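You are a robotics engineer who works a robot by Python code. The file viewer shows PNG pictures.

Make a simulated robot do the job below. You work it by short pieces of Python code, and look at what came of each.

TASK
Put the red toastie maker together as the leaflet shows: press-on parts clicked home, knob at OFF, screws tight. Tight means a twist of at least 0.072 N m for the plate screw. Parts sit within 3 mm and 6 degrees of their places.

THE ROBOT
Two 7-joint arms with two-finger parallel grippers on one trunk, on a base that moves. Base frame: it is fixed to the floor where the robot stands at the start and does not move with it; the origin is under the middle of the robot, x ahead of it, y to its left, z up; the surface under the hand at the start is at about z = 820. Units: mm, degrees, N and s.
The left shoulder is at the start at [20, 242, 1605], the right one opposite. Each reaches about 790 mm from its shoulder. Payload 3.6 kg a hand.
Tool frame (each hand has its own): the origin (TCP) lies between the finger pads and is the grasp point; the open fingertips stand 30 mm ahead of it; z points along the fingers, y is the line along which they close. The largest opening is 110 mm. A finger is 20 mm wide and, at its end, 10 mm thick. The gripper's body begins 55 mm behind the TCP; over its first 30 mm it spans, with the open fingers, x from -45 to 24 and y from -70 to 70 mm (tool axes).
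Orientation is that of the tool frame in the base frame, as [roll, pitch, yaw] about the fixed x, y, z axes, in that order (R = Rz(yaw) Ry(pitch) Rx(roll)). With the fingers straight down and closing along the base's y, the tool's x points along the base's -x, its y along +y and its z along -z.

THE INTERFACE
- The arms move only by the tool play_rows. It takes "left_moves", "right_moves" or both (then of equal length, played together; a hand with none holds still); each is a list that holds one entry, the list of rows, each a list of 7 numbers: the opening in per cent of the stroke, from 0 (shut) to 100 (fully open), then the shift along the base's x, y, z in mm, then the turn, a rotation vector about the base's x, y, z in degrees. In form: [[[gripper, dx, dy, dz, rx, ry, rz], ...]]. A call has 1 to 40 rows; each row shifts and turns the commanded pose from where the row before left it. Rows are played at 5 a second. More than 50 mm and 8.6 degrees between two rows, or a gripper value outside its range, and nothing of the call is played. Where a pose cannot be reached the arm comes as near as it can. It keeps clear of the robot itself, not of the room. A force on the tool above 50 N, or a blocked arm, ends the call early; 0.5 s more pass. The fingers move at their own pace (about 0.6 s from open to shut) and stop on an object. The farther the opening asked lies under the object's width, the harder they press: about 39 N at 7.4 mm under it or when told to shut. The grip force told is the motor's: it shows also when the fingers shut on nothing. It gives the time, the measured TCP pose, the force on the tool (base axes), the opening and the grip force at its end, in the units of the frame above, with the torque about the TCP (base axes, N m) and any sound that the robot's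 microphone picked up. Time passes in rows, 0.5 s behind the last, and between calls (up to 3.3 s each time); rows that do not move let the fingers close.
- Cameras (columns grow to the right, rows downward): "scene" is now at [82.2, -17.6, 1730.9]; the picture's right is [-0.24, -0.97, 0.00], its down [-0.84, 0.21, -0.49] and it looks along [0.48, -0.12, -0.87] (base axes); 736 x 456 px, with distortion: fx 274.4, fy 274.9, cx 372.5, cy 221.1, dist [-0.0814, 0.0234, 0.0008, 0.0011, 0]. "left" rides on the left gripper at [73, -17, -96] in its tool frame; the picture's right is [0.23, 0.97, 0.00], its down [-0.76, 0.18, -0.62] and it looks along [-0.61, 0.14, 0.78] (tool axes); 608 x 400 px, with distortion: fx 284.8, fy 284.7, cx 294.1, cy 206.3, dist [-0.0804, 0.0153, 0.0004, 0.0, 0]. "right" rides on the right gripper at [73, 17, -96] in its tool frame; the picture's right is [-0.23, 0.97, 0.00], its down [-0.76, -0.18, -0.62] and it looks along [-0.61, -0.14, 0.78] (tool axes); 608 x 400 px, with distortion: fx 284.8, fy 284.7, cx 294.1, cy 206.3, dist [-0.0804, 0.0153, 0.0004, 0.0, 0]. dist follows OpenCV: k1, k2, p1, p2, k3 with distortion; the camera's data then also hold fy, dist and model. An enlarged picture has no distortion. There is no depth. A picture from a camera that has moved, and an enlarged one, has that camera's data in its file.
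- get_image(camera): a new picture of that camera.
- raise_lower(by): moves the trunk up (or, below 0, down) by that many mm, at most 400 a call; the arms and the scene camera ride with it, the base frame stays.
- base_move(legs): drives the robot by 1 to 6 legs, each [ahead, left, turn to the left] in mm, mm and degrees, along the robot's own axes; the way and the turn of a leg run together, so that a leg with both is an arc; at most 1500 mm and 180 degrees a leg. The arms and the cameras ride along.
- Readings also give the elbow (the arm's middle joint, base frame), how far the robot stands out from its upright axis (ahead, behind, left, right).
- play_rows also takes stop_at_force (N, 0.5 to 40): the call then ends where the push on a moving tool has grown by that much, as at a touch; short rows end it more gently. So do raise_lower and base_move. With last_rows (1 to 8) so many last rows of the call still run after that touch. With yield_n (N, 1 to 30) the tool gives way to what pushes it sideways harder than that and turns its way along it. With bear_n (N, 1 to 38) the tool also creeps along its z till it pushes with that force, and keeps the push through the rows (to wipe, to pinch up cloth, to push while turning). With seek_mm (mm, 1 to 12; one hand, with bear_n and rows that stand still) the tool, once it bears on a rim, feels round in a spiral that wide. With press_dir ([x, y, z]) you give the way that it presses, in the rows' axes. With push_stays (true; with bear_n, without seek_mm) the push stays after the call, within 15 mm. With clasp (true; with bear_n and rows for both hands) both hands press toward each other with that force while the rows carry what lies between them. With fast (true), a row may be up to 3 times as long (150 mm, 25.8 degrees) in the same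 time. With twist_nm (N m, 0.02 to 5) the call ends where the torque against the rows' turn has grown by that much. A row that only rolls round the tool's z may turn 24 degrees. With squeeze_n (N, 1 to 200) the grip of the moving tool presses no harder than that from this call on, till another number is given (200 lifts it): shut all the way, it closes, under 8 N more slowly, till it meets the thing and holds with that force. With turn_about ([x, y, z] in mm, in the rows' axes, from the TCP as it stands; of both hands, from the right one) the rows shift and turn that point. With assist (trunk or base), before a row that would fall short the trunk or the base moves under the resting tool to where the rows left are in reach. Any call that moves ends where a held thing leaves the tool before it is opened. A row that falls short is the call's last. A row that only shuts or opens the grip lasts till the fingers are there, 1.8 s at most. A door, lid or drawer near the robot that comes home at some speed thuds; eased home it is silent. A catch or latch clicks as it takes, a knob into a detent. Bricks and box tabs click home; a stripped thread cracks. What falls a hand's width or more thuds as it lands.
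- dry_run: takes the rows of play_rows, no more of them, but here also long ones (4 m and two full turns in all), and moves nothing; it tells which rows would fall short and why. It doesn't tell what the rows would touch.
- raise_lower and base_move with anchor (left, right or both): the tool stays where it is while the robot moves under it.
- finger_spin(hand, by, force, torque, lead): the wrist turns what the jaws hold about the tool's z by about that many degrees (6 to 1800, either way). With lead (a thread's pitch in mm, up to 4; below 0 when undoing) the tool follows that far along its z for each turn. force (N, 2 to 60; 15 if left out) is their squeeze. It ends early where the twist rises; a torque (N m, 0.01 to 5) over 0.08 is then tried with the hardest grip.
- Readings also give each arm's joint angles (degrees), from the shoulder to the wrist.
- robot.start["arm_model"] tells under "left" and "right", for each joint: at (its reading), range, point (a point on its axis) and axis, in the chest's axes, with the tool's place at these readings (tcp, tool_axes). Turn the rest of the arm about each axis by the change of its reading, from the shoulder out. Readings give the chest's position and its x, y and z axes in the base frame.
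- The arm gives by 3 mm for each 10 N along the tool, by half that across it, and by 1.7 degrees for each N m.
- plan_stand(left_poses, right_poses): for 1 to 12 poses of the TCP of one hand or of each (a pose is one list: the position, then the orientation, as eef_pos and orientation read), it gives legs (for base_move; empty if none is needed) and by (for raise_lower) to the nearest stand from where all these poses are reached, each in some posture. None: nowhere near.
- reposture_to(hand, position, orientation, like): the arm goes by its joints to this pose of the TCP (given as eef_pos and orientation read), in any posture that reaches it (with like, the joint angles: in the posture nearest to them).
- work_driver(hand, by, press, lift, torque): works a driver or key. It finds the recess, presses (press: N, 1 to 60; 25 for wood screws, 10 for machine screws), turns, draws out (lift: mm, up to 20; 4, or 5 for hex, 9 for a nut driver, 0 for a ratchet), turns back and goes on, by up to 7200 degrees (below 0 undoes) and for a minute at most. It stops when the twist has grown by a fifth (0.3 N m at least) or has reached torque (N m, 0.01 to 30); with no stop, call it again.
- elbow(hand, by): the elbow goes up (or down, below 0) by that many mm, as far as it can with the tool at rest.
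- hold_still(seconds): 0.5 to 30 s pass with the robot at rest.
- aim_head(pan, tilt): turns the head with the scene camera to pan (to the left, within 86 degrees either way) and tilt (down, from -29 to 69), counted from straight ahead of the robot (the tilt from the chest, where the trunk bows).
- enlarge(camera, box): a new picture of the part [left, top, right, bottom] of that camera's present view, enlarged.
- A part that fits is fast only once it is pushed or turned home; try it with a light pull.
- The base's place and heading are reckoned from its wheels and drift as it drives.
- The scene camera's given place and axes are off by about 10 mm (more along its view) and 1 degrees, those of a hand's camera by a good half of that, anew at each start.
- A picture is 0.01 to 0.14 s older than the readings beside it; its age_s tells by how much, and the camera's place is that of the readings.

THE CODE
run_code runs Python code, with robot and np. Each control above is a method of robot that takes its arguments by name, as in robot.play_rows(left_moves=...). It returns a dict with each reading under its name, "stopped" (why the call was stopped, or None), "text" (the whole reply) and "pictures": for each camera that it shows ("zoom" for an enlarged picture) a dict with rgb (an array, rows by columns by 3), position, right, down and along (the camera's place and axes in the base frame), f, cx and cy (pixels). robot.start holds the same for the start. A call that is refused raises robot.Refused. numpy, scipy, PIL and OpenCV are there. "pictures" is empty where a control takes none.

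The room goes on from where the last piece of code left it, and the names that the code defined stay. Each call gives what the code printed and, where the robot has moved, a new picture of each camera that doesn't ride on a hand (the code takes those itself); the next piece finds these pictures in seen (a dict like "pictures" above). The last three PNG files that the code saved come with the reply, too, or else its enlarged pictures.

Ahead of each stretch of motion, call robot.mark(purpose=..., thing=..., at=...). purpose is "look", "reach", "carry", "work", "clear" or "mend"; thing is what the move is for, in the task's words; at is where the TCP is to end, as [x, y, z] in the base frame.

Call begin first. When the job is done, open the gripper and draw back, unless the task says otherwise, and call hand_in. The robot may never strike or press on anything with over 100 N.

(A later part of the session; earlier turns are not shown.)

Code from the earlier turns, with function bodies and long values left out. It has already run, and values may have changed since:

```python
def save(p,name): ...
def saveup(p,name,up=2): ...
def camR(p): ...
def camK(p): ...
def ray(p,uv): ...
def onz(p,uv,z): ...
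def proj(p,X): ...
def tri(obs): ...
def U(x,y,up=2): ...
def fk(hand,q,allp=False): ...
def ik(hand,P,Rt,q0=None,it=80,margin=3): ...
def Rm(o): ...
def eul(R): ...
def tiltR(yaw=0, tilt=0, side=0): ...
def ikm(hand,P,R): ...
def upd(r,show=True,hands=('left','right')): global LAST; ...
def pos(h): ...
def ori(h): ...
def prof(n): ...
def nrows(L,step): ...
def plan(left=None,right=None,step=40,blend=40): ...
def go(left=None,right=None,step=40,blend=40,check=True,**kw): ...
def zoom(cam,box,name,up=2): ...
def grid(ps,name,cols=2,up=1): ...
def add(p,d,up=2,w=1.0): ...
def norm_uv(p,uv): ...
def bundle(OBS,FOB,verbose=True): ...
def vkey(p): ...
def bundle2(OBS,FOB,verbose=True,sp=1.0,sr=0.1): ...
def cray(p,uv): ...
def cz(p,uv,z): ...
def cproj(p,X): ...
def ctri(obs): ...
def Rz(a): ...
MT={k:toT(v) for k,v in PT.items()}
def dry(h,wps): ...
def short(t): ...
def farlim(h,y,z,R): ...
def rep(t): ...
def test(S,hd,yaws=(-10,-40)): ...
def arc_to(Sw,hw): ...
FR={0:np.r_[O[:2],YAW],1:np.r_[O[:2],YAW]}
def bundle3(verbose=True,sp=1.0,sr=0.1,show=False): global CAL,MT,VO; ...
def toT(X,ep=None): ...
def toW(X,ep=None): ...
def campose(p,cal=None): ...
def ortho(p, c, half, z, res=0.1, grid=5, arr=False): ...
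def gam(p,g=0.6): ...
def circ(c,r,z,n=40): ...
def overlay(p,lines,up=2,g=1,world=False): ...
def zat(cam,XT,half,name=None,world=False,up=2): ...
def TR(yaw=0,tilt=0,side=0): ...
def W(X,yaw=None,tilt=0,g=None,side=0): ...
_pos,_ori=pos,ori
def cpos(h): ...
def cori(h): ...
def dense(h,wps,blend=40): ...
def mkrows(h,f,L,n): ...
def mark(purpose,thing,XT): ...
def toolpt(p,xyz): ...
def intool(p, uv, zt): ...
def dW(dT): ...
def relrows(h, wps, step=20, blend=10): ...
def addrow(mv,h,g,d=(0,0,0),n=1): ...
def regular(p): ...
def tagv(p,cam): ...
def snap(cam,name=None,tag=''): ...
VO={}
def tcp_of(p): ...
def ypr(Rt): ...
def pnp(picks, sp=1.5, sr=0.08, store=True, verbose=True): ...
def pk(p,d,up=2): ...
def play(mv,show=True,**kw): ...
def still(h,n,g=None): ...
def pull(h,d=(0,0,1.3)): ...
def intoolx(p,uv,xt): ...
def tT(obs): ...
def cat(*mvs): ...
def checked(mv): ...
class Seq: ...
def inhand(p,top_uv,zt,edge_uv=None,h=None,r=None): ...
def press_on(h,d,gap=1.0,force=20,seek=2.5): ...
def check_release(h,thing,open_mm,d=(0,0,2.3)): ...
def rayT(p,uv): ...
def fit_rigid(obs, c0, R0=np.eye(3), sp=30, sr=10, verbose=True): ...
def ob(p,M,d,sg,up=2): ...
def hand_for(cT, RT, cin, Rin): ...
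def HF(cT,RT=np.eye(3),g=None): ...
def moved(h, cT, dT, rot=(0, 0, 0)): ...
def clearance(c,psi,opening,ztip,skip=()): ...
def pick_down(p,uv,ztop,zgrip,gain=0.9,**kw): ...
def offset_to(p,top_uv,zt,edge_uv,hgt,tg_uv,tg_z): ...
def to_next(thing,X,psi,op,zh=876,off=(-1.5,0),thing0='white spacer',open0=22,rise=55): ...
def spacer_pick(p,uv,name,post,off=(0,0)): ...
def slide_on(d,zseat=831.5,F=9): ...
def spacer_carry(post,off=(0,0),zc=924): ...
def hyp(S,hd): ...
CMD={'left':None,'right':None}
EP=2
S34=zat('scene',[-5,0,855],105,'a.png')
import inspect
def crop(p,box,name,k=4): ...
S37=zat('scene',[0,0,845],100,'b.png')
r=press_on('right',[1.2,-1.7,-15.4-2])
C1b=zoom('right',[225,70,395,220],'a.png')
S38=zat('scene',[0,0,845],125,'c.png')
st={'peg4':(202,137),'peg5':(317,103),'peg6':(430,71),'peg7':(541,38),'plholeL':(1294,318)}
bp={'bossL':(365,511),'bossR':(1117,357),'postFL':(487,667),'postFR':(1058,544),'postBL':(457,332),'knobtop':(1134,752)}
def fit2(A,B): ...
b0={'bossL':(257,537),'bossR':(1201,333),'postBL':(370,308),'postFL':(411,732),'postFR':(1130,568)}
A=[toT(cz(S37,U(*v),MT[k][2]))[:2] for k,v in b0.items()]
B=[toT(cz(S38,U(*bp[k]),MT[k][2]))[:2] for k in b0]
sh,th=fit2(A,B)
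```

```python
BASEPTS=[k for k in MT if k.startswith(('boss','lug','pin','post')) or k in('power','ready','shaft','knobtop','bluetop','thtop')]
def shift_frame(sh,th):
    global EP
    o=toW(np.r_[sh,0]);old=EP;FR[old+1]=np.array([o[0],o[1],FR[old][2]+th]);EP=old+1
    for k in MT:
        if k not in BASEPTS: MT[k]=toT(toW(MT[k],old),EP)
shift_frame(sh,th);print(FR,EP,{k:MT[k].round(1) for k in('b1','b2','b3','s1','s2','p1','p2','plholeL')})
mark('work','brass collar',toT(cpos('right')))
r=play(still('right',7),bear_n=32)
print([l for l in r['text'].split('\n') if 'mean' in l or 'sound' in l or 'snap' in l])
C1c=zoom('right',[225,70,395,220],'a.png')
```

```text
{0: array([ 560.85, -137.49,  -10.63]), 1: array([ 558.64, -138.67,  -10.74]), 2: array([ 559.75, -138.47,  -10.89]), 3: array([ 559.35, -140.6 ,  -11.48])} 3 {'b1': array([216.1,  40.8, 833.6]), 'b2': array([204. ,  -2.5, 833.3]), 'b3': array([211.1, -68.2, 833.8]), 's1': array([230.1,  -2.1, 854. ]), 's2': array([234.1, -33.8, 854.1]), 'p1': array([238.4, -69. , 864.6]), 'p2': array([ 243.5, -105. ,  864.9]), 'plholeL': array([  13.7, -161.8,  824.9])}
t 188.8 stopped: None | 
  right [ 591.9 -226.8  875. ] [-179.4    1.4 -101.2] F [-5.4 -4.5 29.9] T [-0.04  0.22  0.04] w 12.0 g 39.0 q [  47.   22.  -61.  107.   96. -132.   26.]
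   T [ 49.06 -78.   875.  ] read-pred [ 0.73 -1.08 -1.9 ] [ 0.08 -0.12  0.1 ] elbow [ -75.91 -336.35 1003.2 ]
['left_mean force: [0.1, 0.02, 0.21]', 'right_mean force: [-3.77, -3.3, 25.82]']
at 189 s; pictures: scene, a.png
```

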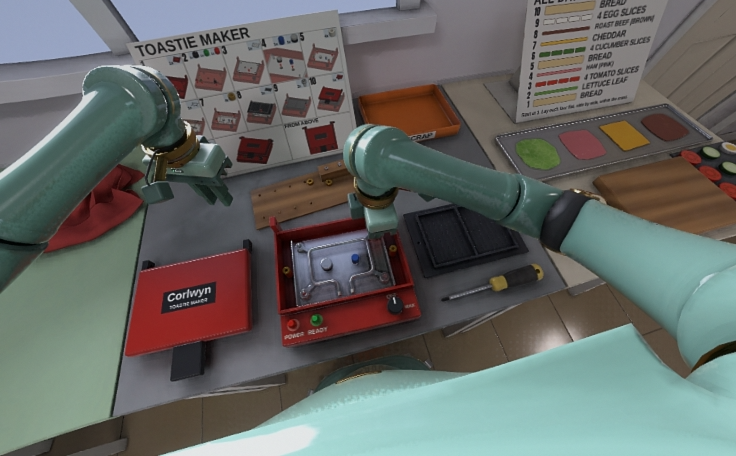

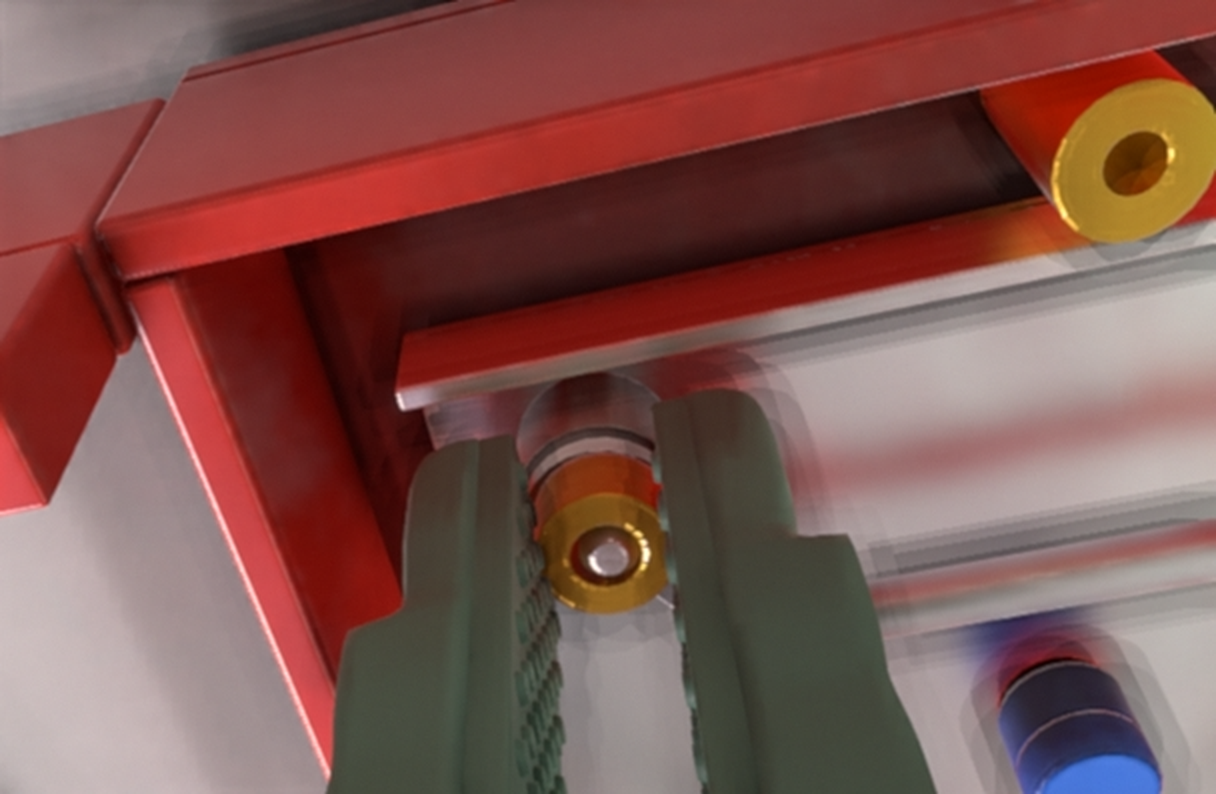

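```python
mark('clear','brass collar',[48,-76,905])
Seq('right').grip(22).run(check=False)
b=MT['b3'];mark('reach','brass collar',[b[0]-2,b[1],857.5])
s=Seq('right');t=s.T()
r=s.path([W([t[0]-0.5,t[1]+1,t[2]+22],90,0,22),W([75,-74,926],76,0,23),W([b[0]-30,b[1],922],14,0,26),W([b[0]-4,b[1],886],7.5,0,26)],step=36,blend=22).run()
B3=zoom('right',[205,50,425,230],'a.png');S39=zat('scene',[0,0,845],125,'b.png')
```

```text
rows 1
t 189.9 stopped: None | 
  right [ 592.7 -224.7  873.9] [-179.8    1.3 -101.3] F [-1.1 -0.5 -0.1] T [-0.01  0.03  0.02] w 22.2 g 1.0 q [  48.   22.  -61.  107.   96. -132.   26.]
   T [ 49.43 -75.78 873.9 ] read-pred [ 0.37  2.22 -1.1 ] [-0.02  0.41 -0.09] elbow [ -78.36 -337.35 1004.8 ]
rows 17
t 193.7 stopped: None | 
  right [ 749.8 -248.6  875.7] [180.   -0.1 176. ] F [ 0.8 -0.1  1.3] T [ 0.02 -0.01  0.  ] w 25.0 g 0.0 q [  64.    8.  -60.   61.   88. -115.   75.]
   T [208.14 -67.93 875.7 ] read-pred [  1.01   0.32 -10.3 ] [ 0.01  0.1  -0.02] elbow [ -12.53 -256.02 1064.9 ]
at 194 s; pictures: scene, a.png, b.png
```

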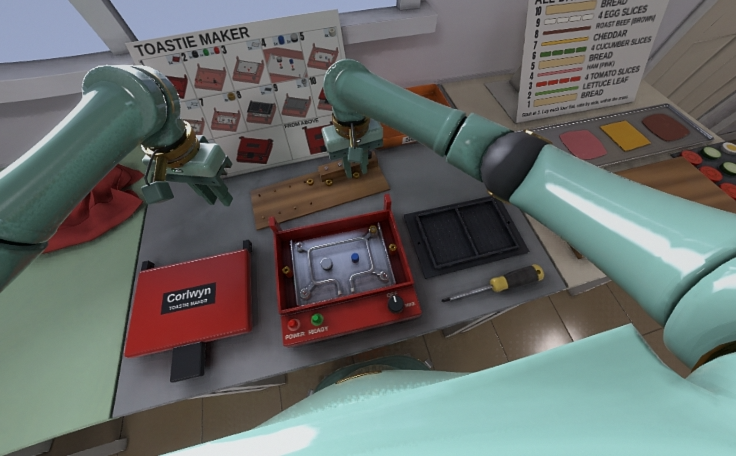

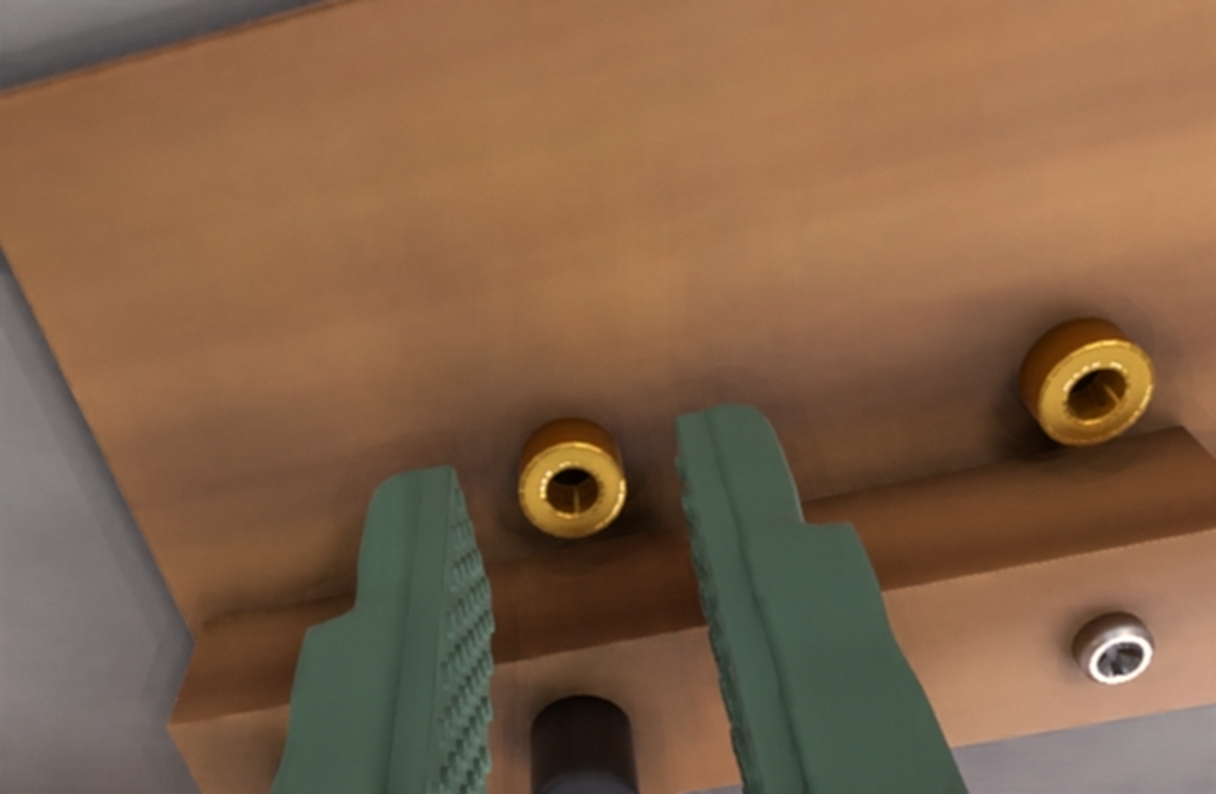

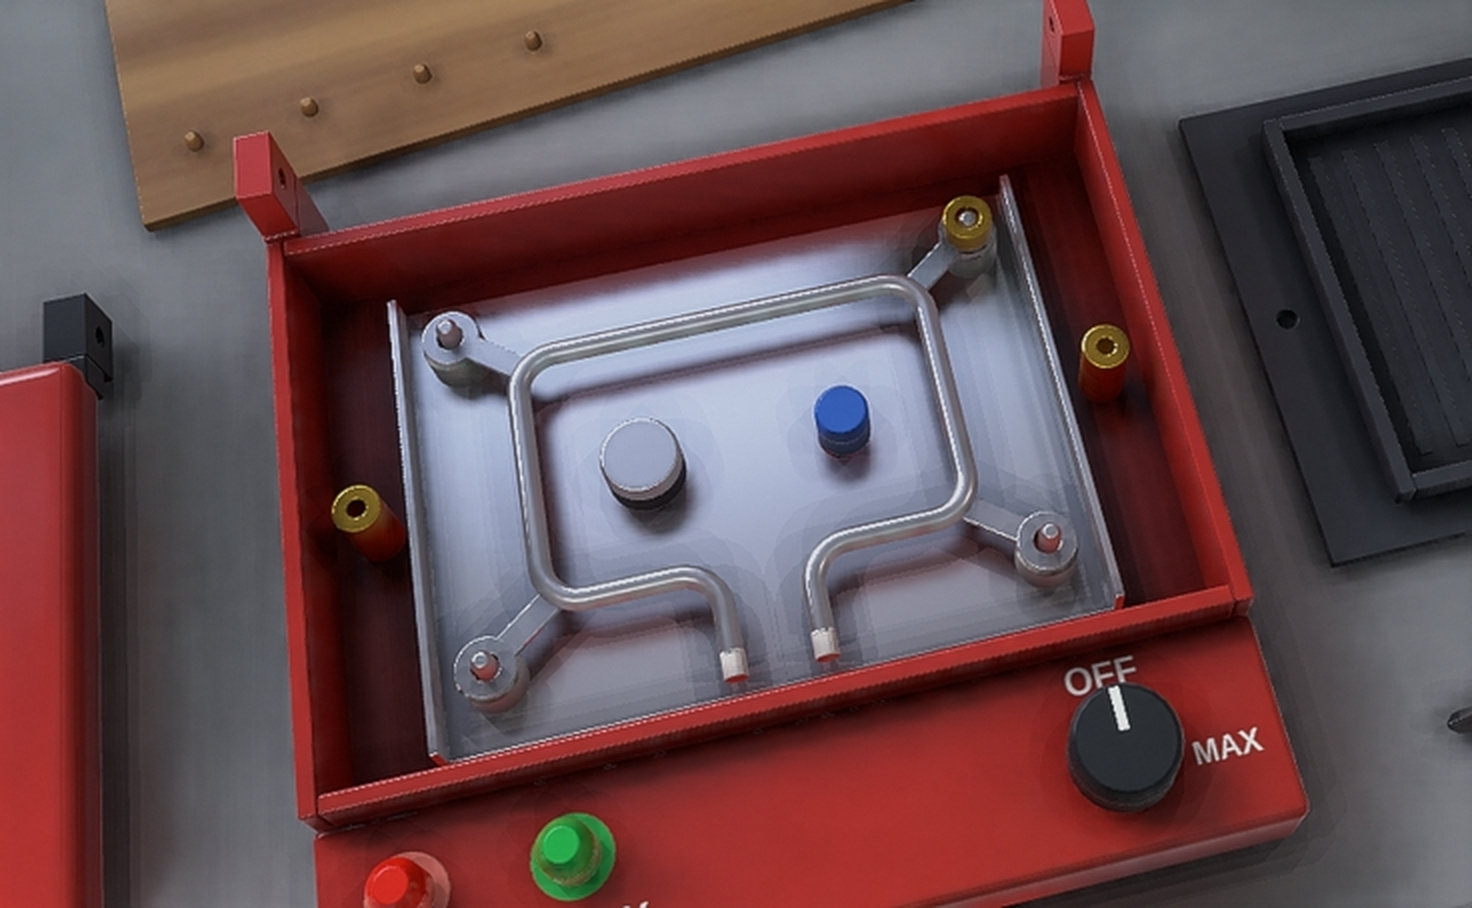

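```python
def base_shift(p,st,bp):
    pnp(pk(p,st));A=[MT[k][:2] for k in bp];B=[toT(cz(p,U(*v),MT[k][2]))[:2] for k,v in bp.items()];return fit2(A,B)
print('S38');s0=base_shift(S38,{k:st[k] for k in('peg4','peg5','plholeL')},{k:bp[k] for k in b0}) if False else None
base_shift(S39,{'peg4':(193,139),'peg5':(308,105),'plholeL':(1288,319)},{'bossL':(356,508),'bossR':(1106,346),'postBL':(445,326),'postFL':(481,661),'postFR':(1049,532),'postBR':(967,218)})
A=[MT[k][:2] for k in b0];B=[toT(cz(S37,U(*v),MT[k][2]),2)[:2] for k,v in b0.items()];print('bias of the method (before the shift)');fit2(A,B)
pnp(pk(B3,{'b3':(572,489),'b2':(1096,392),'s2':(1120,657)}))
print(tcp_of(B3)[0],ypr(tcp_of(B3)[1]),toT(cpos('right')))
print(toT(cz(B3,U(495,662),850.5)),toT(cz(B3,U(706,627),850.5)),toT(cz(B3,U(1216,531),850.5)),toT(cz(B3,U(170,722),850.5)))
```

```text
S38
pnp [ 0.01 -0.03 -0.03  0.45  0.    0.46] res [ 0.1 -0.4 -0.2 -0.1 -0.   0.4]
shift [4.02 1.09] yaw 0.64524377511057 res [0.1 0.4 0.5 0.4 0.4 0.2]
bias of the method (before the shift)
shift [0.89 0.92] yaw -0.0046531243529511915 res [0.1 0.4 0.3 0.6 0.2]
pnp [ 0.01  0.   -0.01  0.79 -0.51 -0.34] res [   0.6   -0.2    0.5   -1.4 -221.5   38.4]
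[208.45 -67.7  874.75] [ 7.51 -0.14 -0.05] [207.13 -68.25 886.  ]
[225.87 -79.86 850.5 ] [222.99 -52.95 850.5 ] [214.89   7.12 850.5 ] [ 231.59 -124.01  850.5 ]
at 194 s; pictures: none, as the robot has not moved
```

```python
pnp(pk(B3,{'b3':(572,489),'b2':(1096,392),'s1':(1120,657)}))
P=tcp_of(B3)[0];X=toT(cz(B3,U(572,489),833.8));print(P,X)
CMD['right']=(_pos('right').copy(),cori('right'))
d=X-P+[-1.5,-0.2,0];d[2]=857.5-P[2];print(d)
s=Seq('right');t=s.T();s.path([W(t+d*[1,1,0.3]),W(t+d)],step=10,blend=3).grip(0).run()
shift_frame(np.array([3.13,0.17]),0.65)
B3b=zoom('right',[225,70,395,220],'a.png')
```

```text
pnp [-0.   -0.   -0.    0.68 -0.42 -0.26] res [ 0.4  0.2 -0.  -0.8 -0.3  0.6]
[208.34 -67.65 874.83] [211.09 -68.3  833.8 ]
[  1.25  -0.85 -17.33]
rows 3
t 195.0 stopped: None | 
  right [ 750.2 -250.   858.7] [-180.    -0.3  176.1] F [-0.6 -0.4  0.4] T [0.03 0.01 0.02] w 11.9 g 38.7 q [  63.    7.  -60.   58.   86. -111.   72.]
   T [208.81 -69.22 858.7 ] read-pred [-0.58 -0.44  0.33] [0.02 0.3  0.08] elbow [ -18.92 -251.71 1063.5 ]
at 195 s; pictures: scene, a.png
```

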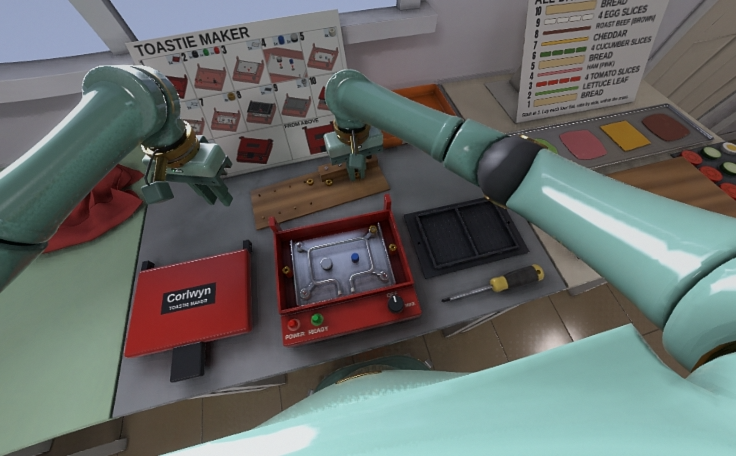

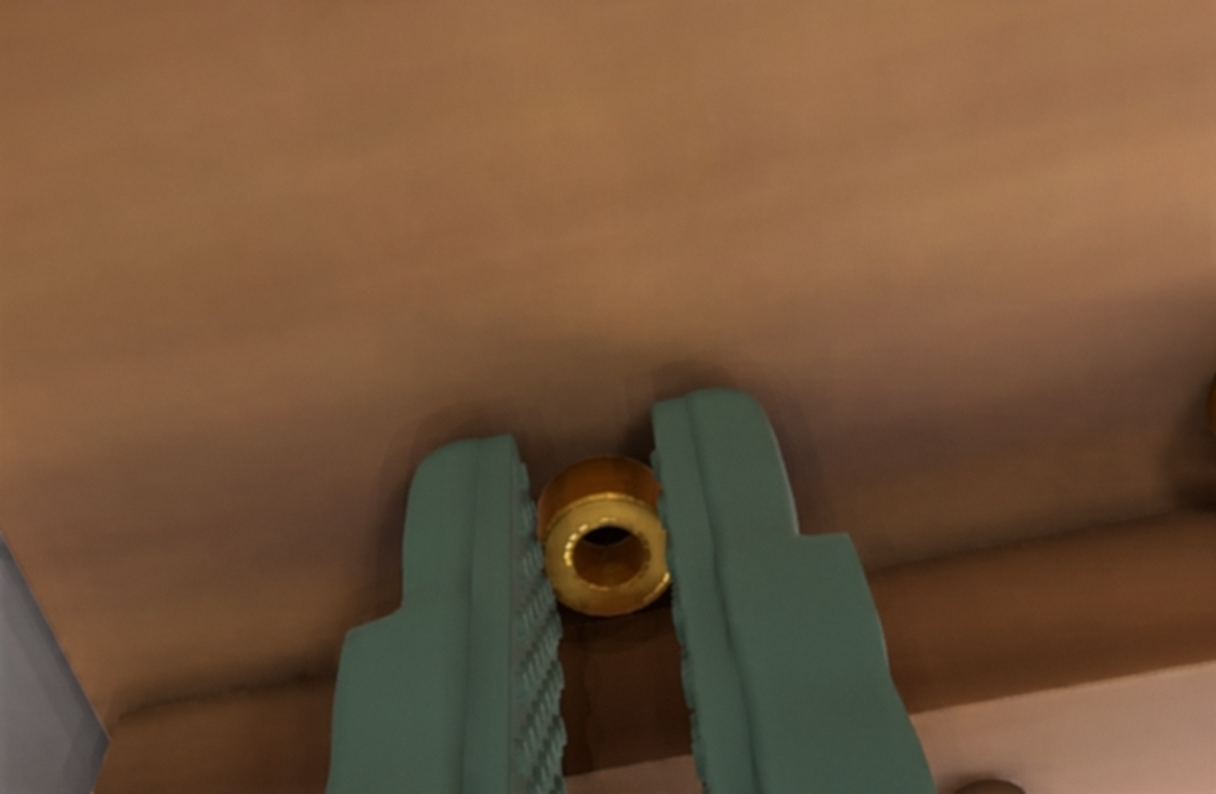

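```python
ZT=858.2-833.8
cc=inhand(B3b,U(609,556),ZT,U(606,456),8)
b=MT['b1'];print(b,MT['peg3'],clearance([b[0],b[1]-2],-90,24,827.5,skip=('b1',)))
mark('carry','brass collar',[-48,-77,878])
t=Seq('right').T();tl=Seq('left').T();print(t,tl)
r=go(right=[W(t+[-2,0,32],7),W([160,-73,930],22),W([-25,-77,930],82),W([-48,-75+cc[0],903],90)],
     left=[W([175,120,945],-50,0,23),W([b[0]-3,b[1]+8,915],-85,0,24),W([b[0],b[1]-2,884],-90,0,24)],step=36,blend=25)
C2=zoom('right',[225,70,395,220],'a.png');B1=zoom('left',[190,50,410,230],'b.png')
```

```text
top [-2.66 -0.03 24.4 ] bottom edge dist 6.76
[213.38  38.19 833.58] [219.74  51.62 829.8 ] (5.5, 'peg3')
[205.46 -71.29 858.37] [136.58 197.44 949.3 ]
t 198.9 stopped: None | 
  left [ 779.4 -143.7  885.1] [-180.     0.1   79.1] F [ 0.1 -0.1  1.2] T [0.04 0.   0.01] w 23.4 g 0.2 q [  66.   -1.  -56.   52.   83. -115.  -11.]
  right [ 499.7 -208.3  901.6] [ 179.6    0.  -101.1] F [-0.1  0.   0.1] T [0.01 0.01 0.03] w 11.9 g 39.1 q [  52.   27.  -73.  127.  106. -137.   51.]
   T [213.58  38.17 885.1 ] read-pred [0.21 1.98 1.1 ] [-0.1   0.02 -0.07] elbow [ -19.4  212.9 1080.7]
   T [-48.99 -77.84 901.6 ] read-pred [-0.99 -0.18 -1.4 ] [ 0.08  0.39 -0.27] elbow [ -78.29 -356.82 1023.9 ]
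at 199 s; pictures: scene, a.png, b.png
```

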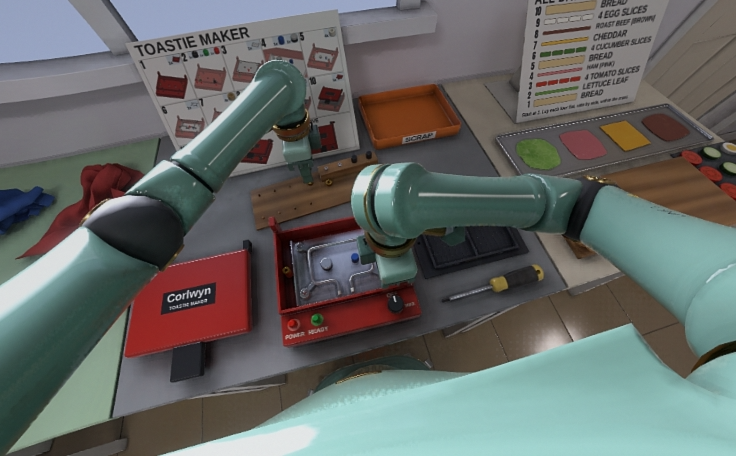

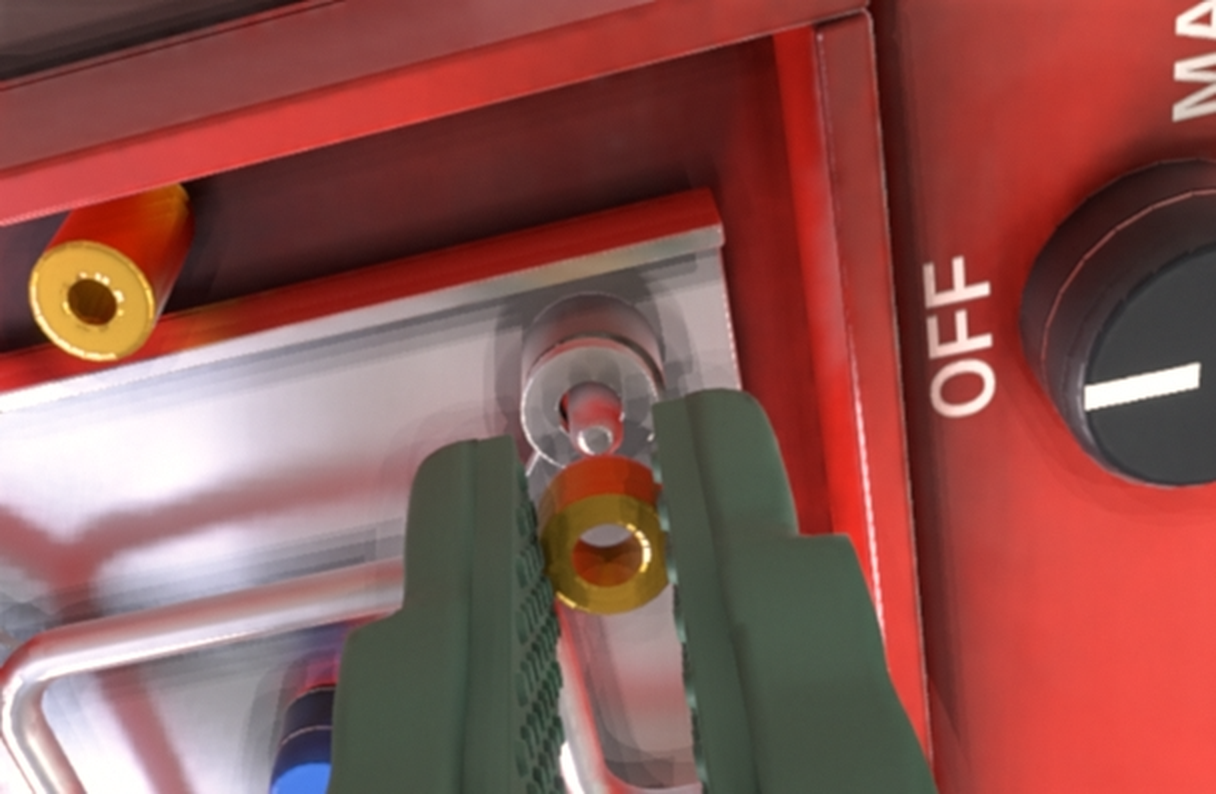

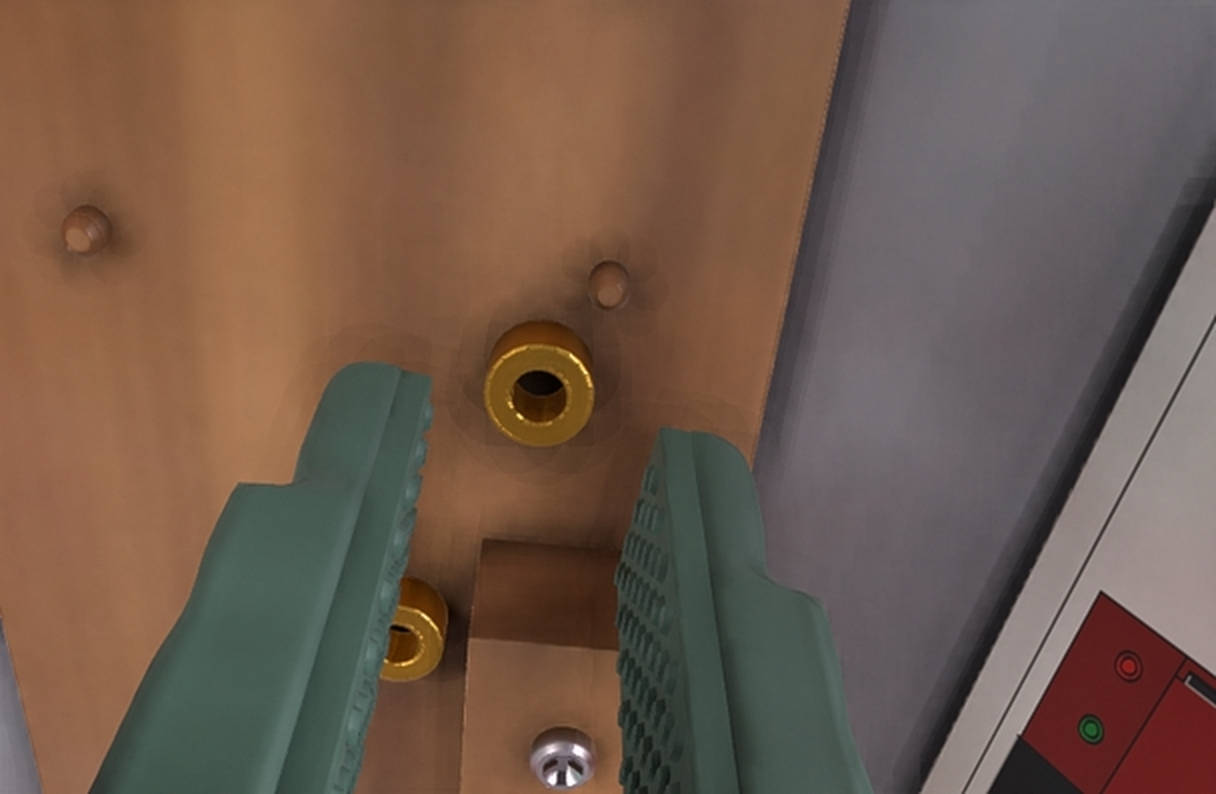

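```python
pnp(pk(C2,{'postFR':(594,438),'bossR':(92,301),'knobtop':(1198,366)}))
d=offset_to(C2,U(608,554),ZT,U(605,455),8,U(594,438),853)
pnp(pk(B1,{'b1':(539,394),'peg3':(608,293),'peg7':(79,238),'s1':(562,768)}))
print(tcp_of(B1)[0],ypr(tcp_of(B1)[1]),toT(cpos('left')),toT(cz(B1,U(539,394),833.7)))
```

```text
pnp [-0.01  0.01  0.01 -0.88 -1.03  1.39] res [-2.8 -0.7  0.4  0.4  0.8  0.2]
top [-2.41 -0.09 24.4 ] bottom edge dist 6.64
tcp [-48.61 -77.67 902.99] [89.71 -0.28  0.02] cmd [-48.   -77.66 903.  ] part [-48.67 -75.25 870.6 ] target [-48.3  -74.72 853.  ] d [  0.37   0.53 -17.6 ]
pnp [ 0.01  0.01  0.02  0.19  0.05 -0.64] res [-3.8  0.7  0.1 -0.   0.  -0.3  1.4 -0.3]
[213.87  37.67 884.79] [-90.02   0.01  -0.07] [213.38  36.19 884.  ] [213.9   38.48 833.7 ]
at 199 s; pictures: none, as the robot has not moved
```

```python
s=Seq('right');t=s.T()
r=s.path([W(t+[0.3,0.5,-8]),W(t+[0.3,0.5,-28])],step=5,blend=2).run(stop_at_force=9)
C2b=zoom('right',[225,70,395,220],'a.png')
```

```text
rows 8
t 201.2 stopped: stopped in row 8 (right hand): the force on the tool changed by as much as was asked; the commanded pose now lies on the row's line, as far along as the tool got | 
  right [ 501.3 -208.   877. ] [ 179.9   -0.3 -101.2] F [ 0.  -4.1  2. ] T [-0.06  0.03  0.  ] w 11.8 g 39.1 q [  47.   27.  -72.  124.   99. -136.   46.]
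   T [-47.48 -77.25 877.  ] read-pred [ 0.22 -0.09  2.  ] [-0.28  0.16 -0.37] elbow [ -94.98 -354.21 1005.6 ]
at 201 s; pictures: scene, a.png
```

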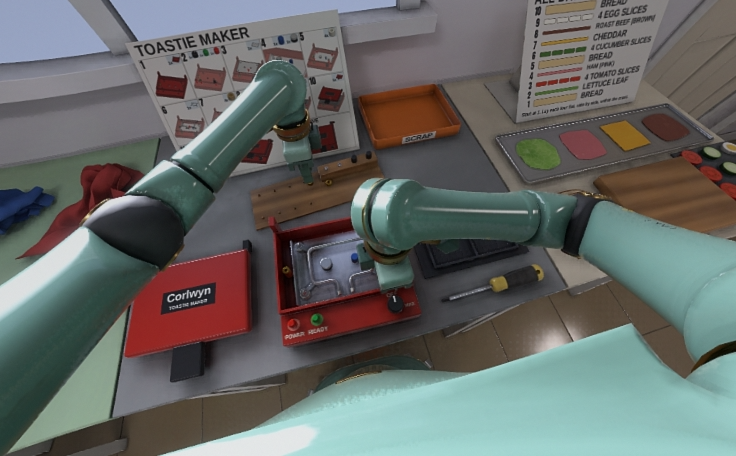

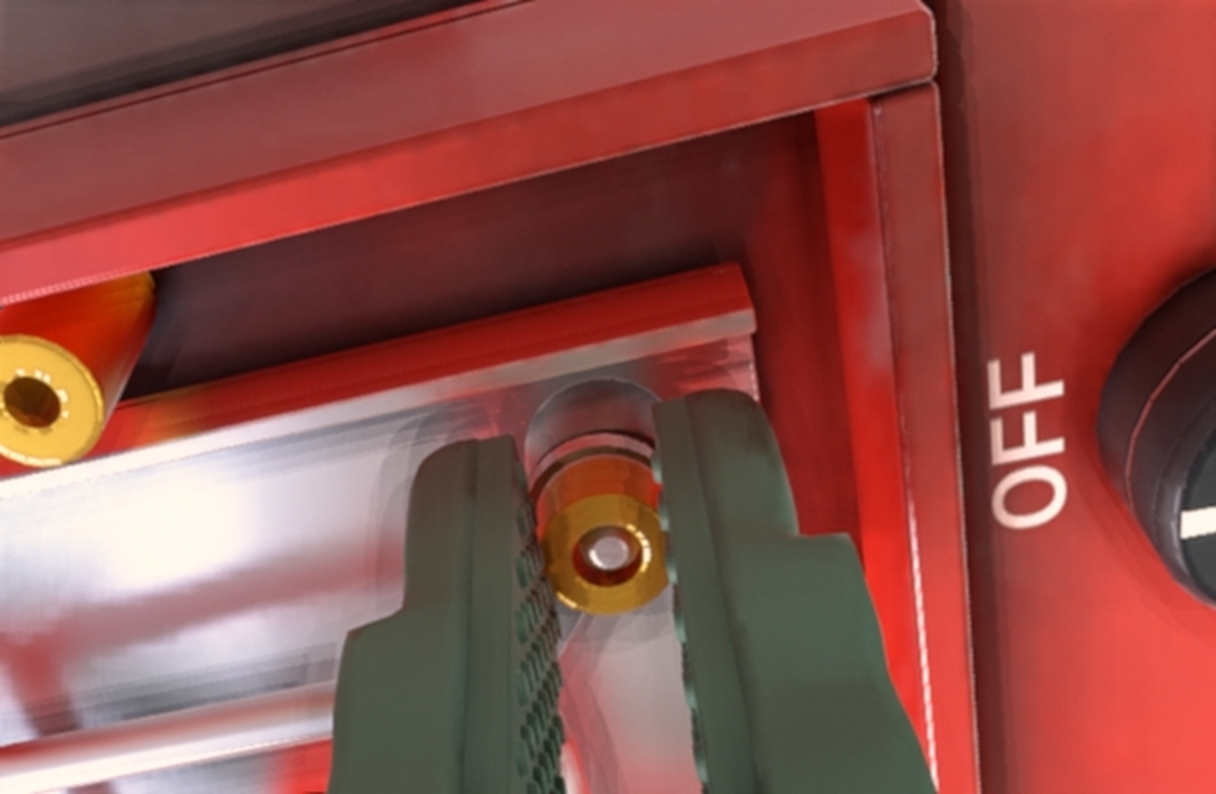

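```python
mark('clear','brass collar',[-48,-77,905])
Seq('right').grip(21).run(check=False,show=False)
mark('reach','brass collar',[213.9,36.5,857.5])
t=Seq('right').T();tl=Seq('left').T();d=np.array([0.2,-0.6,857.5-884.8])
r=go(right=[W(t+[0,0,12]),W(t+[0,0,36])],left=[W(tl+d*[1,1,0.3]),W(tl+d)],step=10,blend=3)
Seq('left').grip(0).run(check=False)
B1b=zoom('left',[210,70,380,220],'a.png');print(MT['plholeL'])
```

```text
rows 1
t 203.9 stopped: None | 
  left [ 780.  -143.5  860.2] [180.    0.1  79.2] F [-0.6  0.2 -0.6] T [-0.03 -0.02  0.01] w 23.4 g 0.0 q [  65.   -3.  -57.   47.   79. -109.  -16.]
  right [ 501.3 -207.2  911.9] [ 179.9   -0.3 -101.2] F [-0.6 -0.4  0. ] T [ 0.01  0.04 -0.03] w 20.9 g 0.1 q [  55.   27.  -75.  128.  108. -136.   53.]
   T [214.14  38.48 860.2 ] read-pred [0.56 2.89 3.5 ] [-0.1   0.02  0.03] elbow [ -18.7   204.99 1070.4 ]
   T [-47.63 -76.46 911.9 ] read-pred [-0.15  0.79 -1.1 ] [0. 0. 0.] elbow [ -69.48 -356.56 1035.9 ]
rows 1
t 204.5 stopped: None | 
  left [ 779.6 -143.5  860.1] [180.    0.1  79.2] F [ 2.2 -0.5  1.9] T [ 0.01 -0.01  0.  ] w 12.6 g 38.9 q [  65.   -3.  -57.   47.   79. -109.  -16.]
   T [213.74  38.4  860.1 ] read-pred [0.17 2.81 3.4 ] [-0.1   0.02  0.03] elbow [ -18.7   204.99 1070.4 ]
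[   8.77 -162.08  824.94]
at 205 s; pictures: scene, a.png
```

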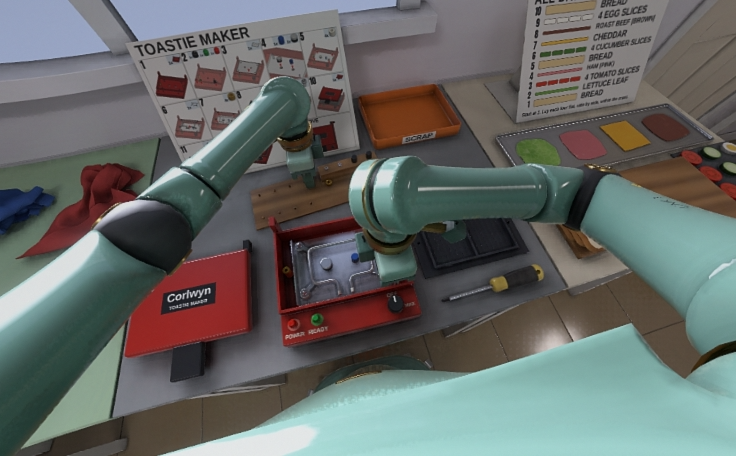

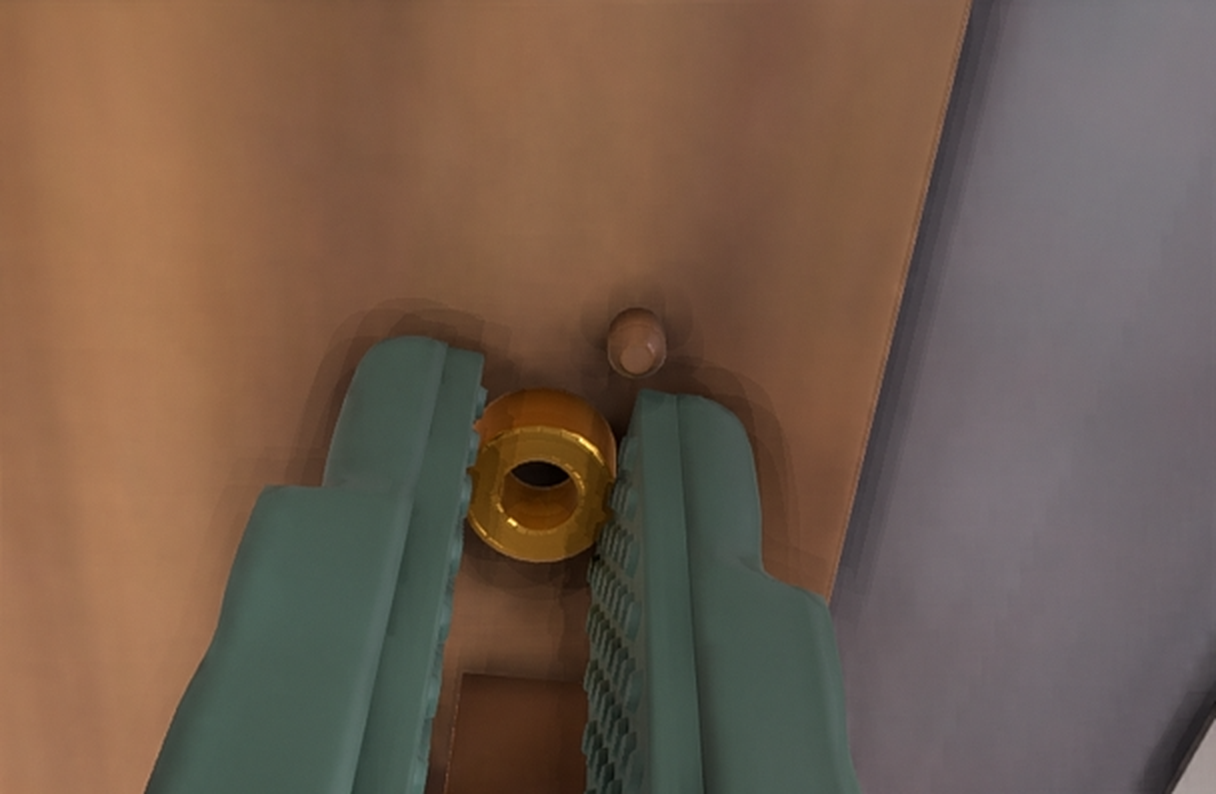

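```python
pnp(pk(B1b,{'peg3':(636,358),'b1':(541,494)}));P=tcp_of(B1b)[0];print(P)
ZT=P[2]-833.7
cc=inhand(B1b,U(541,494),ZT,U(547,389),8)
mark('carry','brass collar',[48,75,879])
t=Seq('left').T();tr=Seq('right').T();pc=np.array([10.2,-265.1])
r=go(left=[W(t+[-1,0,32],-90),W([165,48,930],-90),W([66,72,930],-90),W([48,75-cc[0],903],-90)],
     right=[W([-35,-130,935],65,0,22),W([pc[0]-3,pc[1]+15,935],8,0,24),W([pc[0],pc[1],915],1,0,24)],step=36,blend=25)
C3=zoom('left',[210,70,380,220],'a.png');G0=snap('right','b.png')
```

```text
pnp [ 0.    0.   -0.01 -0.51  0.98  0.86] res [ 1.8 -0.1 -2.2  0.1]
[213.46  39.12 860.07]
top [-0.72  0.22 26.37] bottom edge dist 6.59
t 208.4 stopped: None | 
  left [623.7 -74.1 905.6] [180.    0.1  79.2] F [ 0.2 -0.1 -0.2] T [-0.04 -0.01  0.  ] w 12.6 g 39.5 q [  55.   22.  -65.  108.  104. -134.   32.]
  right [ 522.5 -403.4  914.8] [180.    0.1 170.3] F [0.  0.1 0.4] T [-0.01  0.03 -0.01] w 23.7 g 0.0 q [  50.   61.  -60.  127.  103. -113.   95.]
   T [ 47.58  77.27 905.6 ] read-pred [-0.42  1.55  2.6 ] [-0.1   0.02  0.03] elbow [ -63.29  338.49 1035.6 ]
   T [  10.07 -265.18  914.8 ] read-pred [-0.13 -0.08 -0.2 ] [-0.02 -0.1   0.13] elbow [-161.24 -504.34 1106.5 ]
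at 208 s; pictures: scene, a.png, b.png
```

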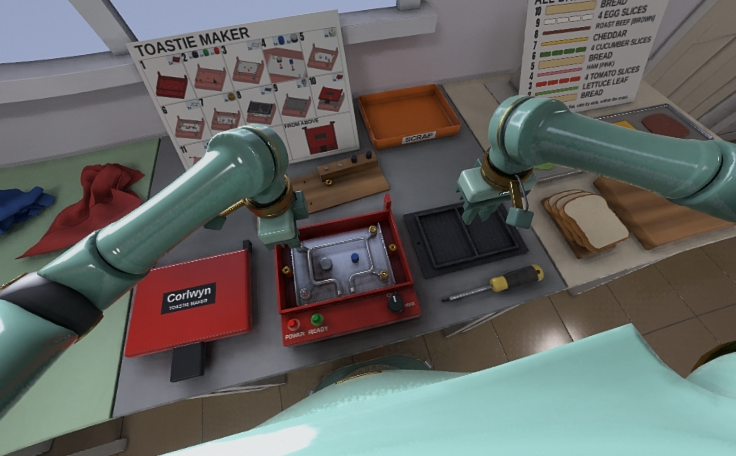

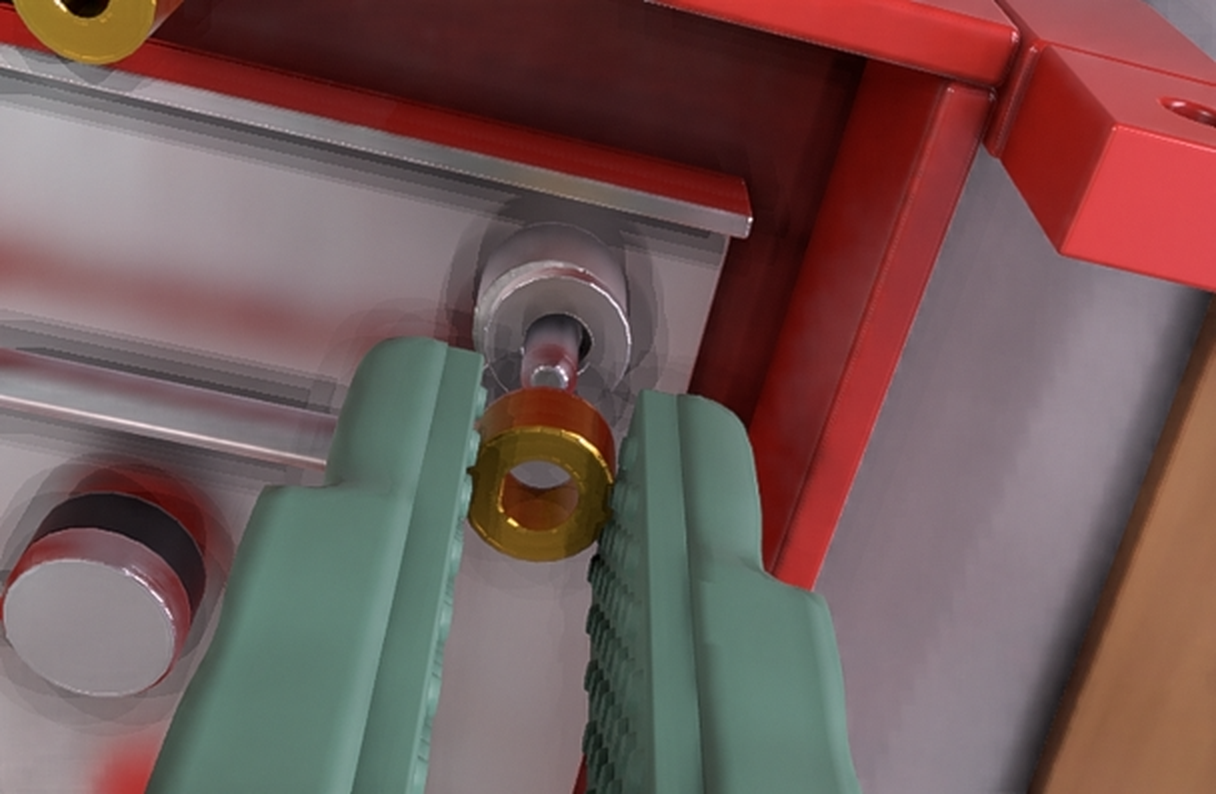

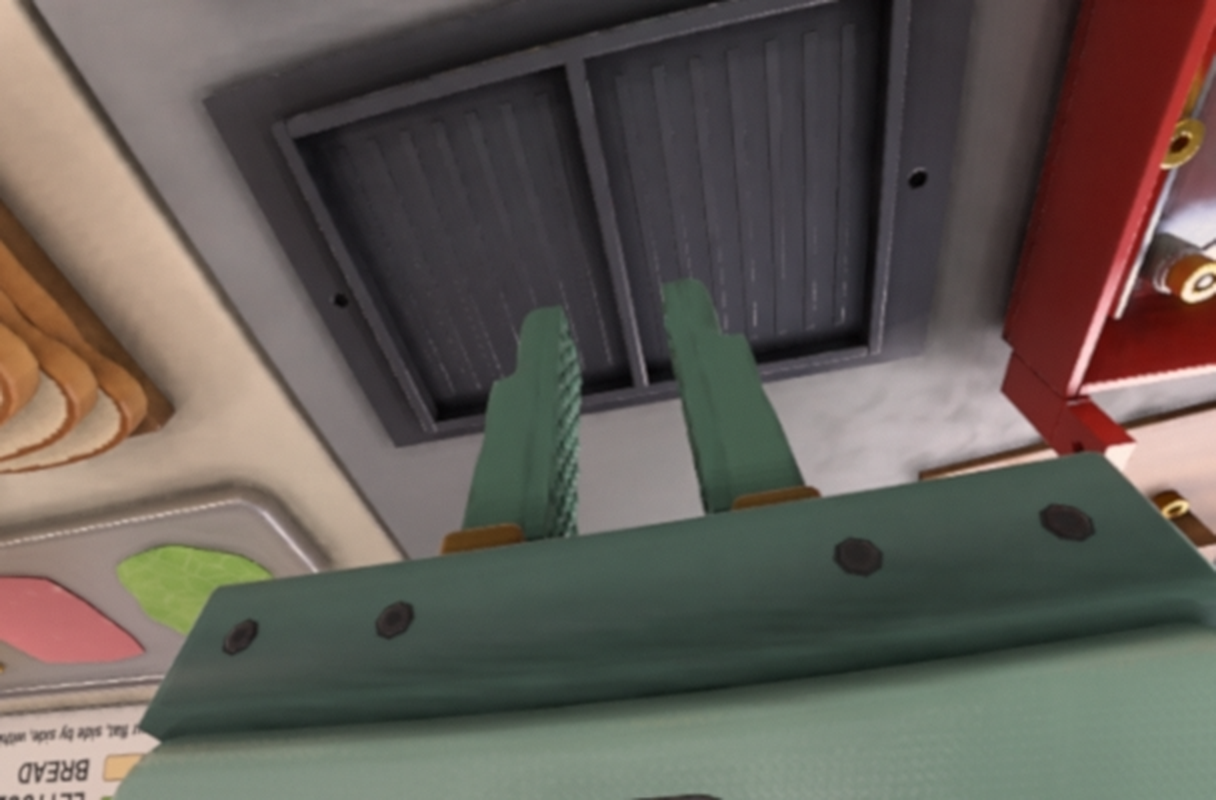

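```python
MT['thtop']=np.array([0.2,28.1,845.3])
pnp(pk(C3,{'postBL':(549,377),'bossL':(84,-6),'thtop':(90,626),'lugL_FL':(1114,126),'lugL_FR':(1060,254)}))
d=offset_to(C3,U(541,493),ZT,U(547,387),8,U(549,377),853)
```

```text
pnp [ 0.08 -0.06 -0.07 -0.29 -0.66 -0.72] res [-0.4  3.9 -0.9 -3.4  8.6 -8.8  0.9  0.  -0.8  3.4]
top [-0.62  0.2  26.37] bottom edge dist 6.69
tcp [ 47.77  76.56 904.27] [-90.03   0.01   0.  ] cmd [ 48.    75.72 903.  ] part [ 47.98  75.94 869.91] target [ 47.84  75.63 853.  ] d [ -0.14  -0.31 -16.91]
at 208 s; pictures: none, as the robot has not moved
```

```python
s=Seq('left');t=s.T()
r=s.path([W(t+[-0.1,-0.3,-8]),W(t+[-0.1,-0.3,-27.5])],step=5,blend=2).run(stop_at_force=9)
C3b=zoom('left',[210,70,380,220],'a.png')
```

```text
rows 8
t 210.2 stopped: None | 
  left [624.6 -73.8 878.4] [179.9   0.1  79.2] F [1.  0.  4.3] T [-0.05 -0.03  0.  ] w 12.6 g 39.1 q [  51.   21.  -64.  106.   98. -131.   26.]
   T [ 48.41  77.73 878.4 ] read-pred [0.51 2.32 2.9 ] [-0.12 -0.08  0.03] elbow [ -73.98  333.69 1017.7 ]
at 210 s; pictures: scene, a.png
```

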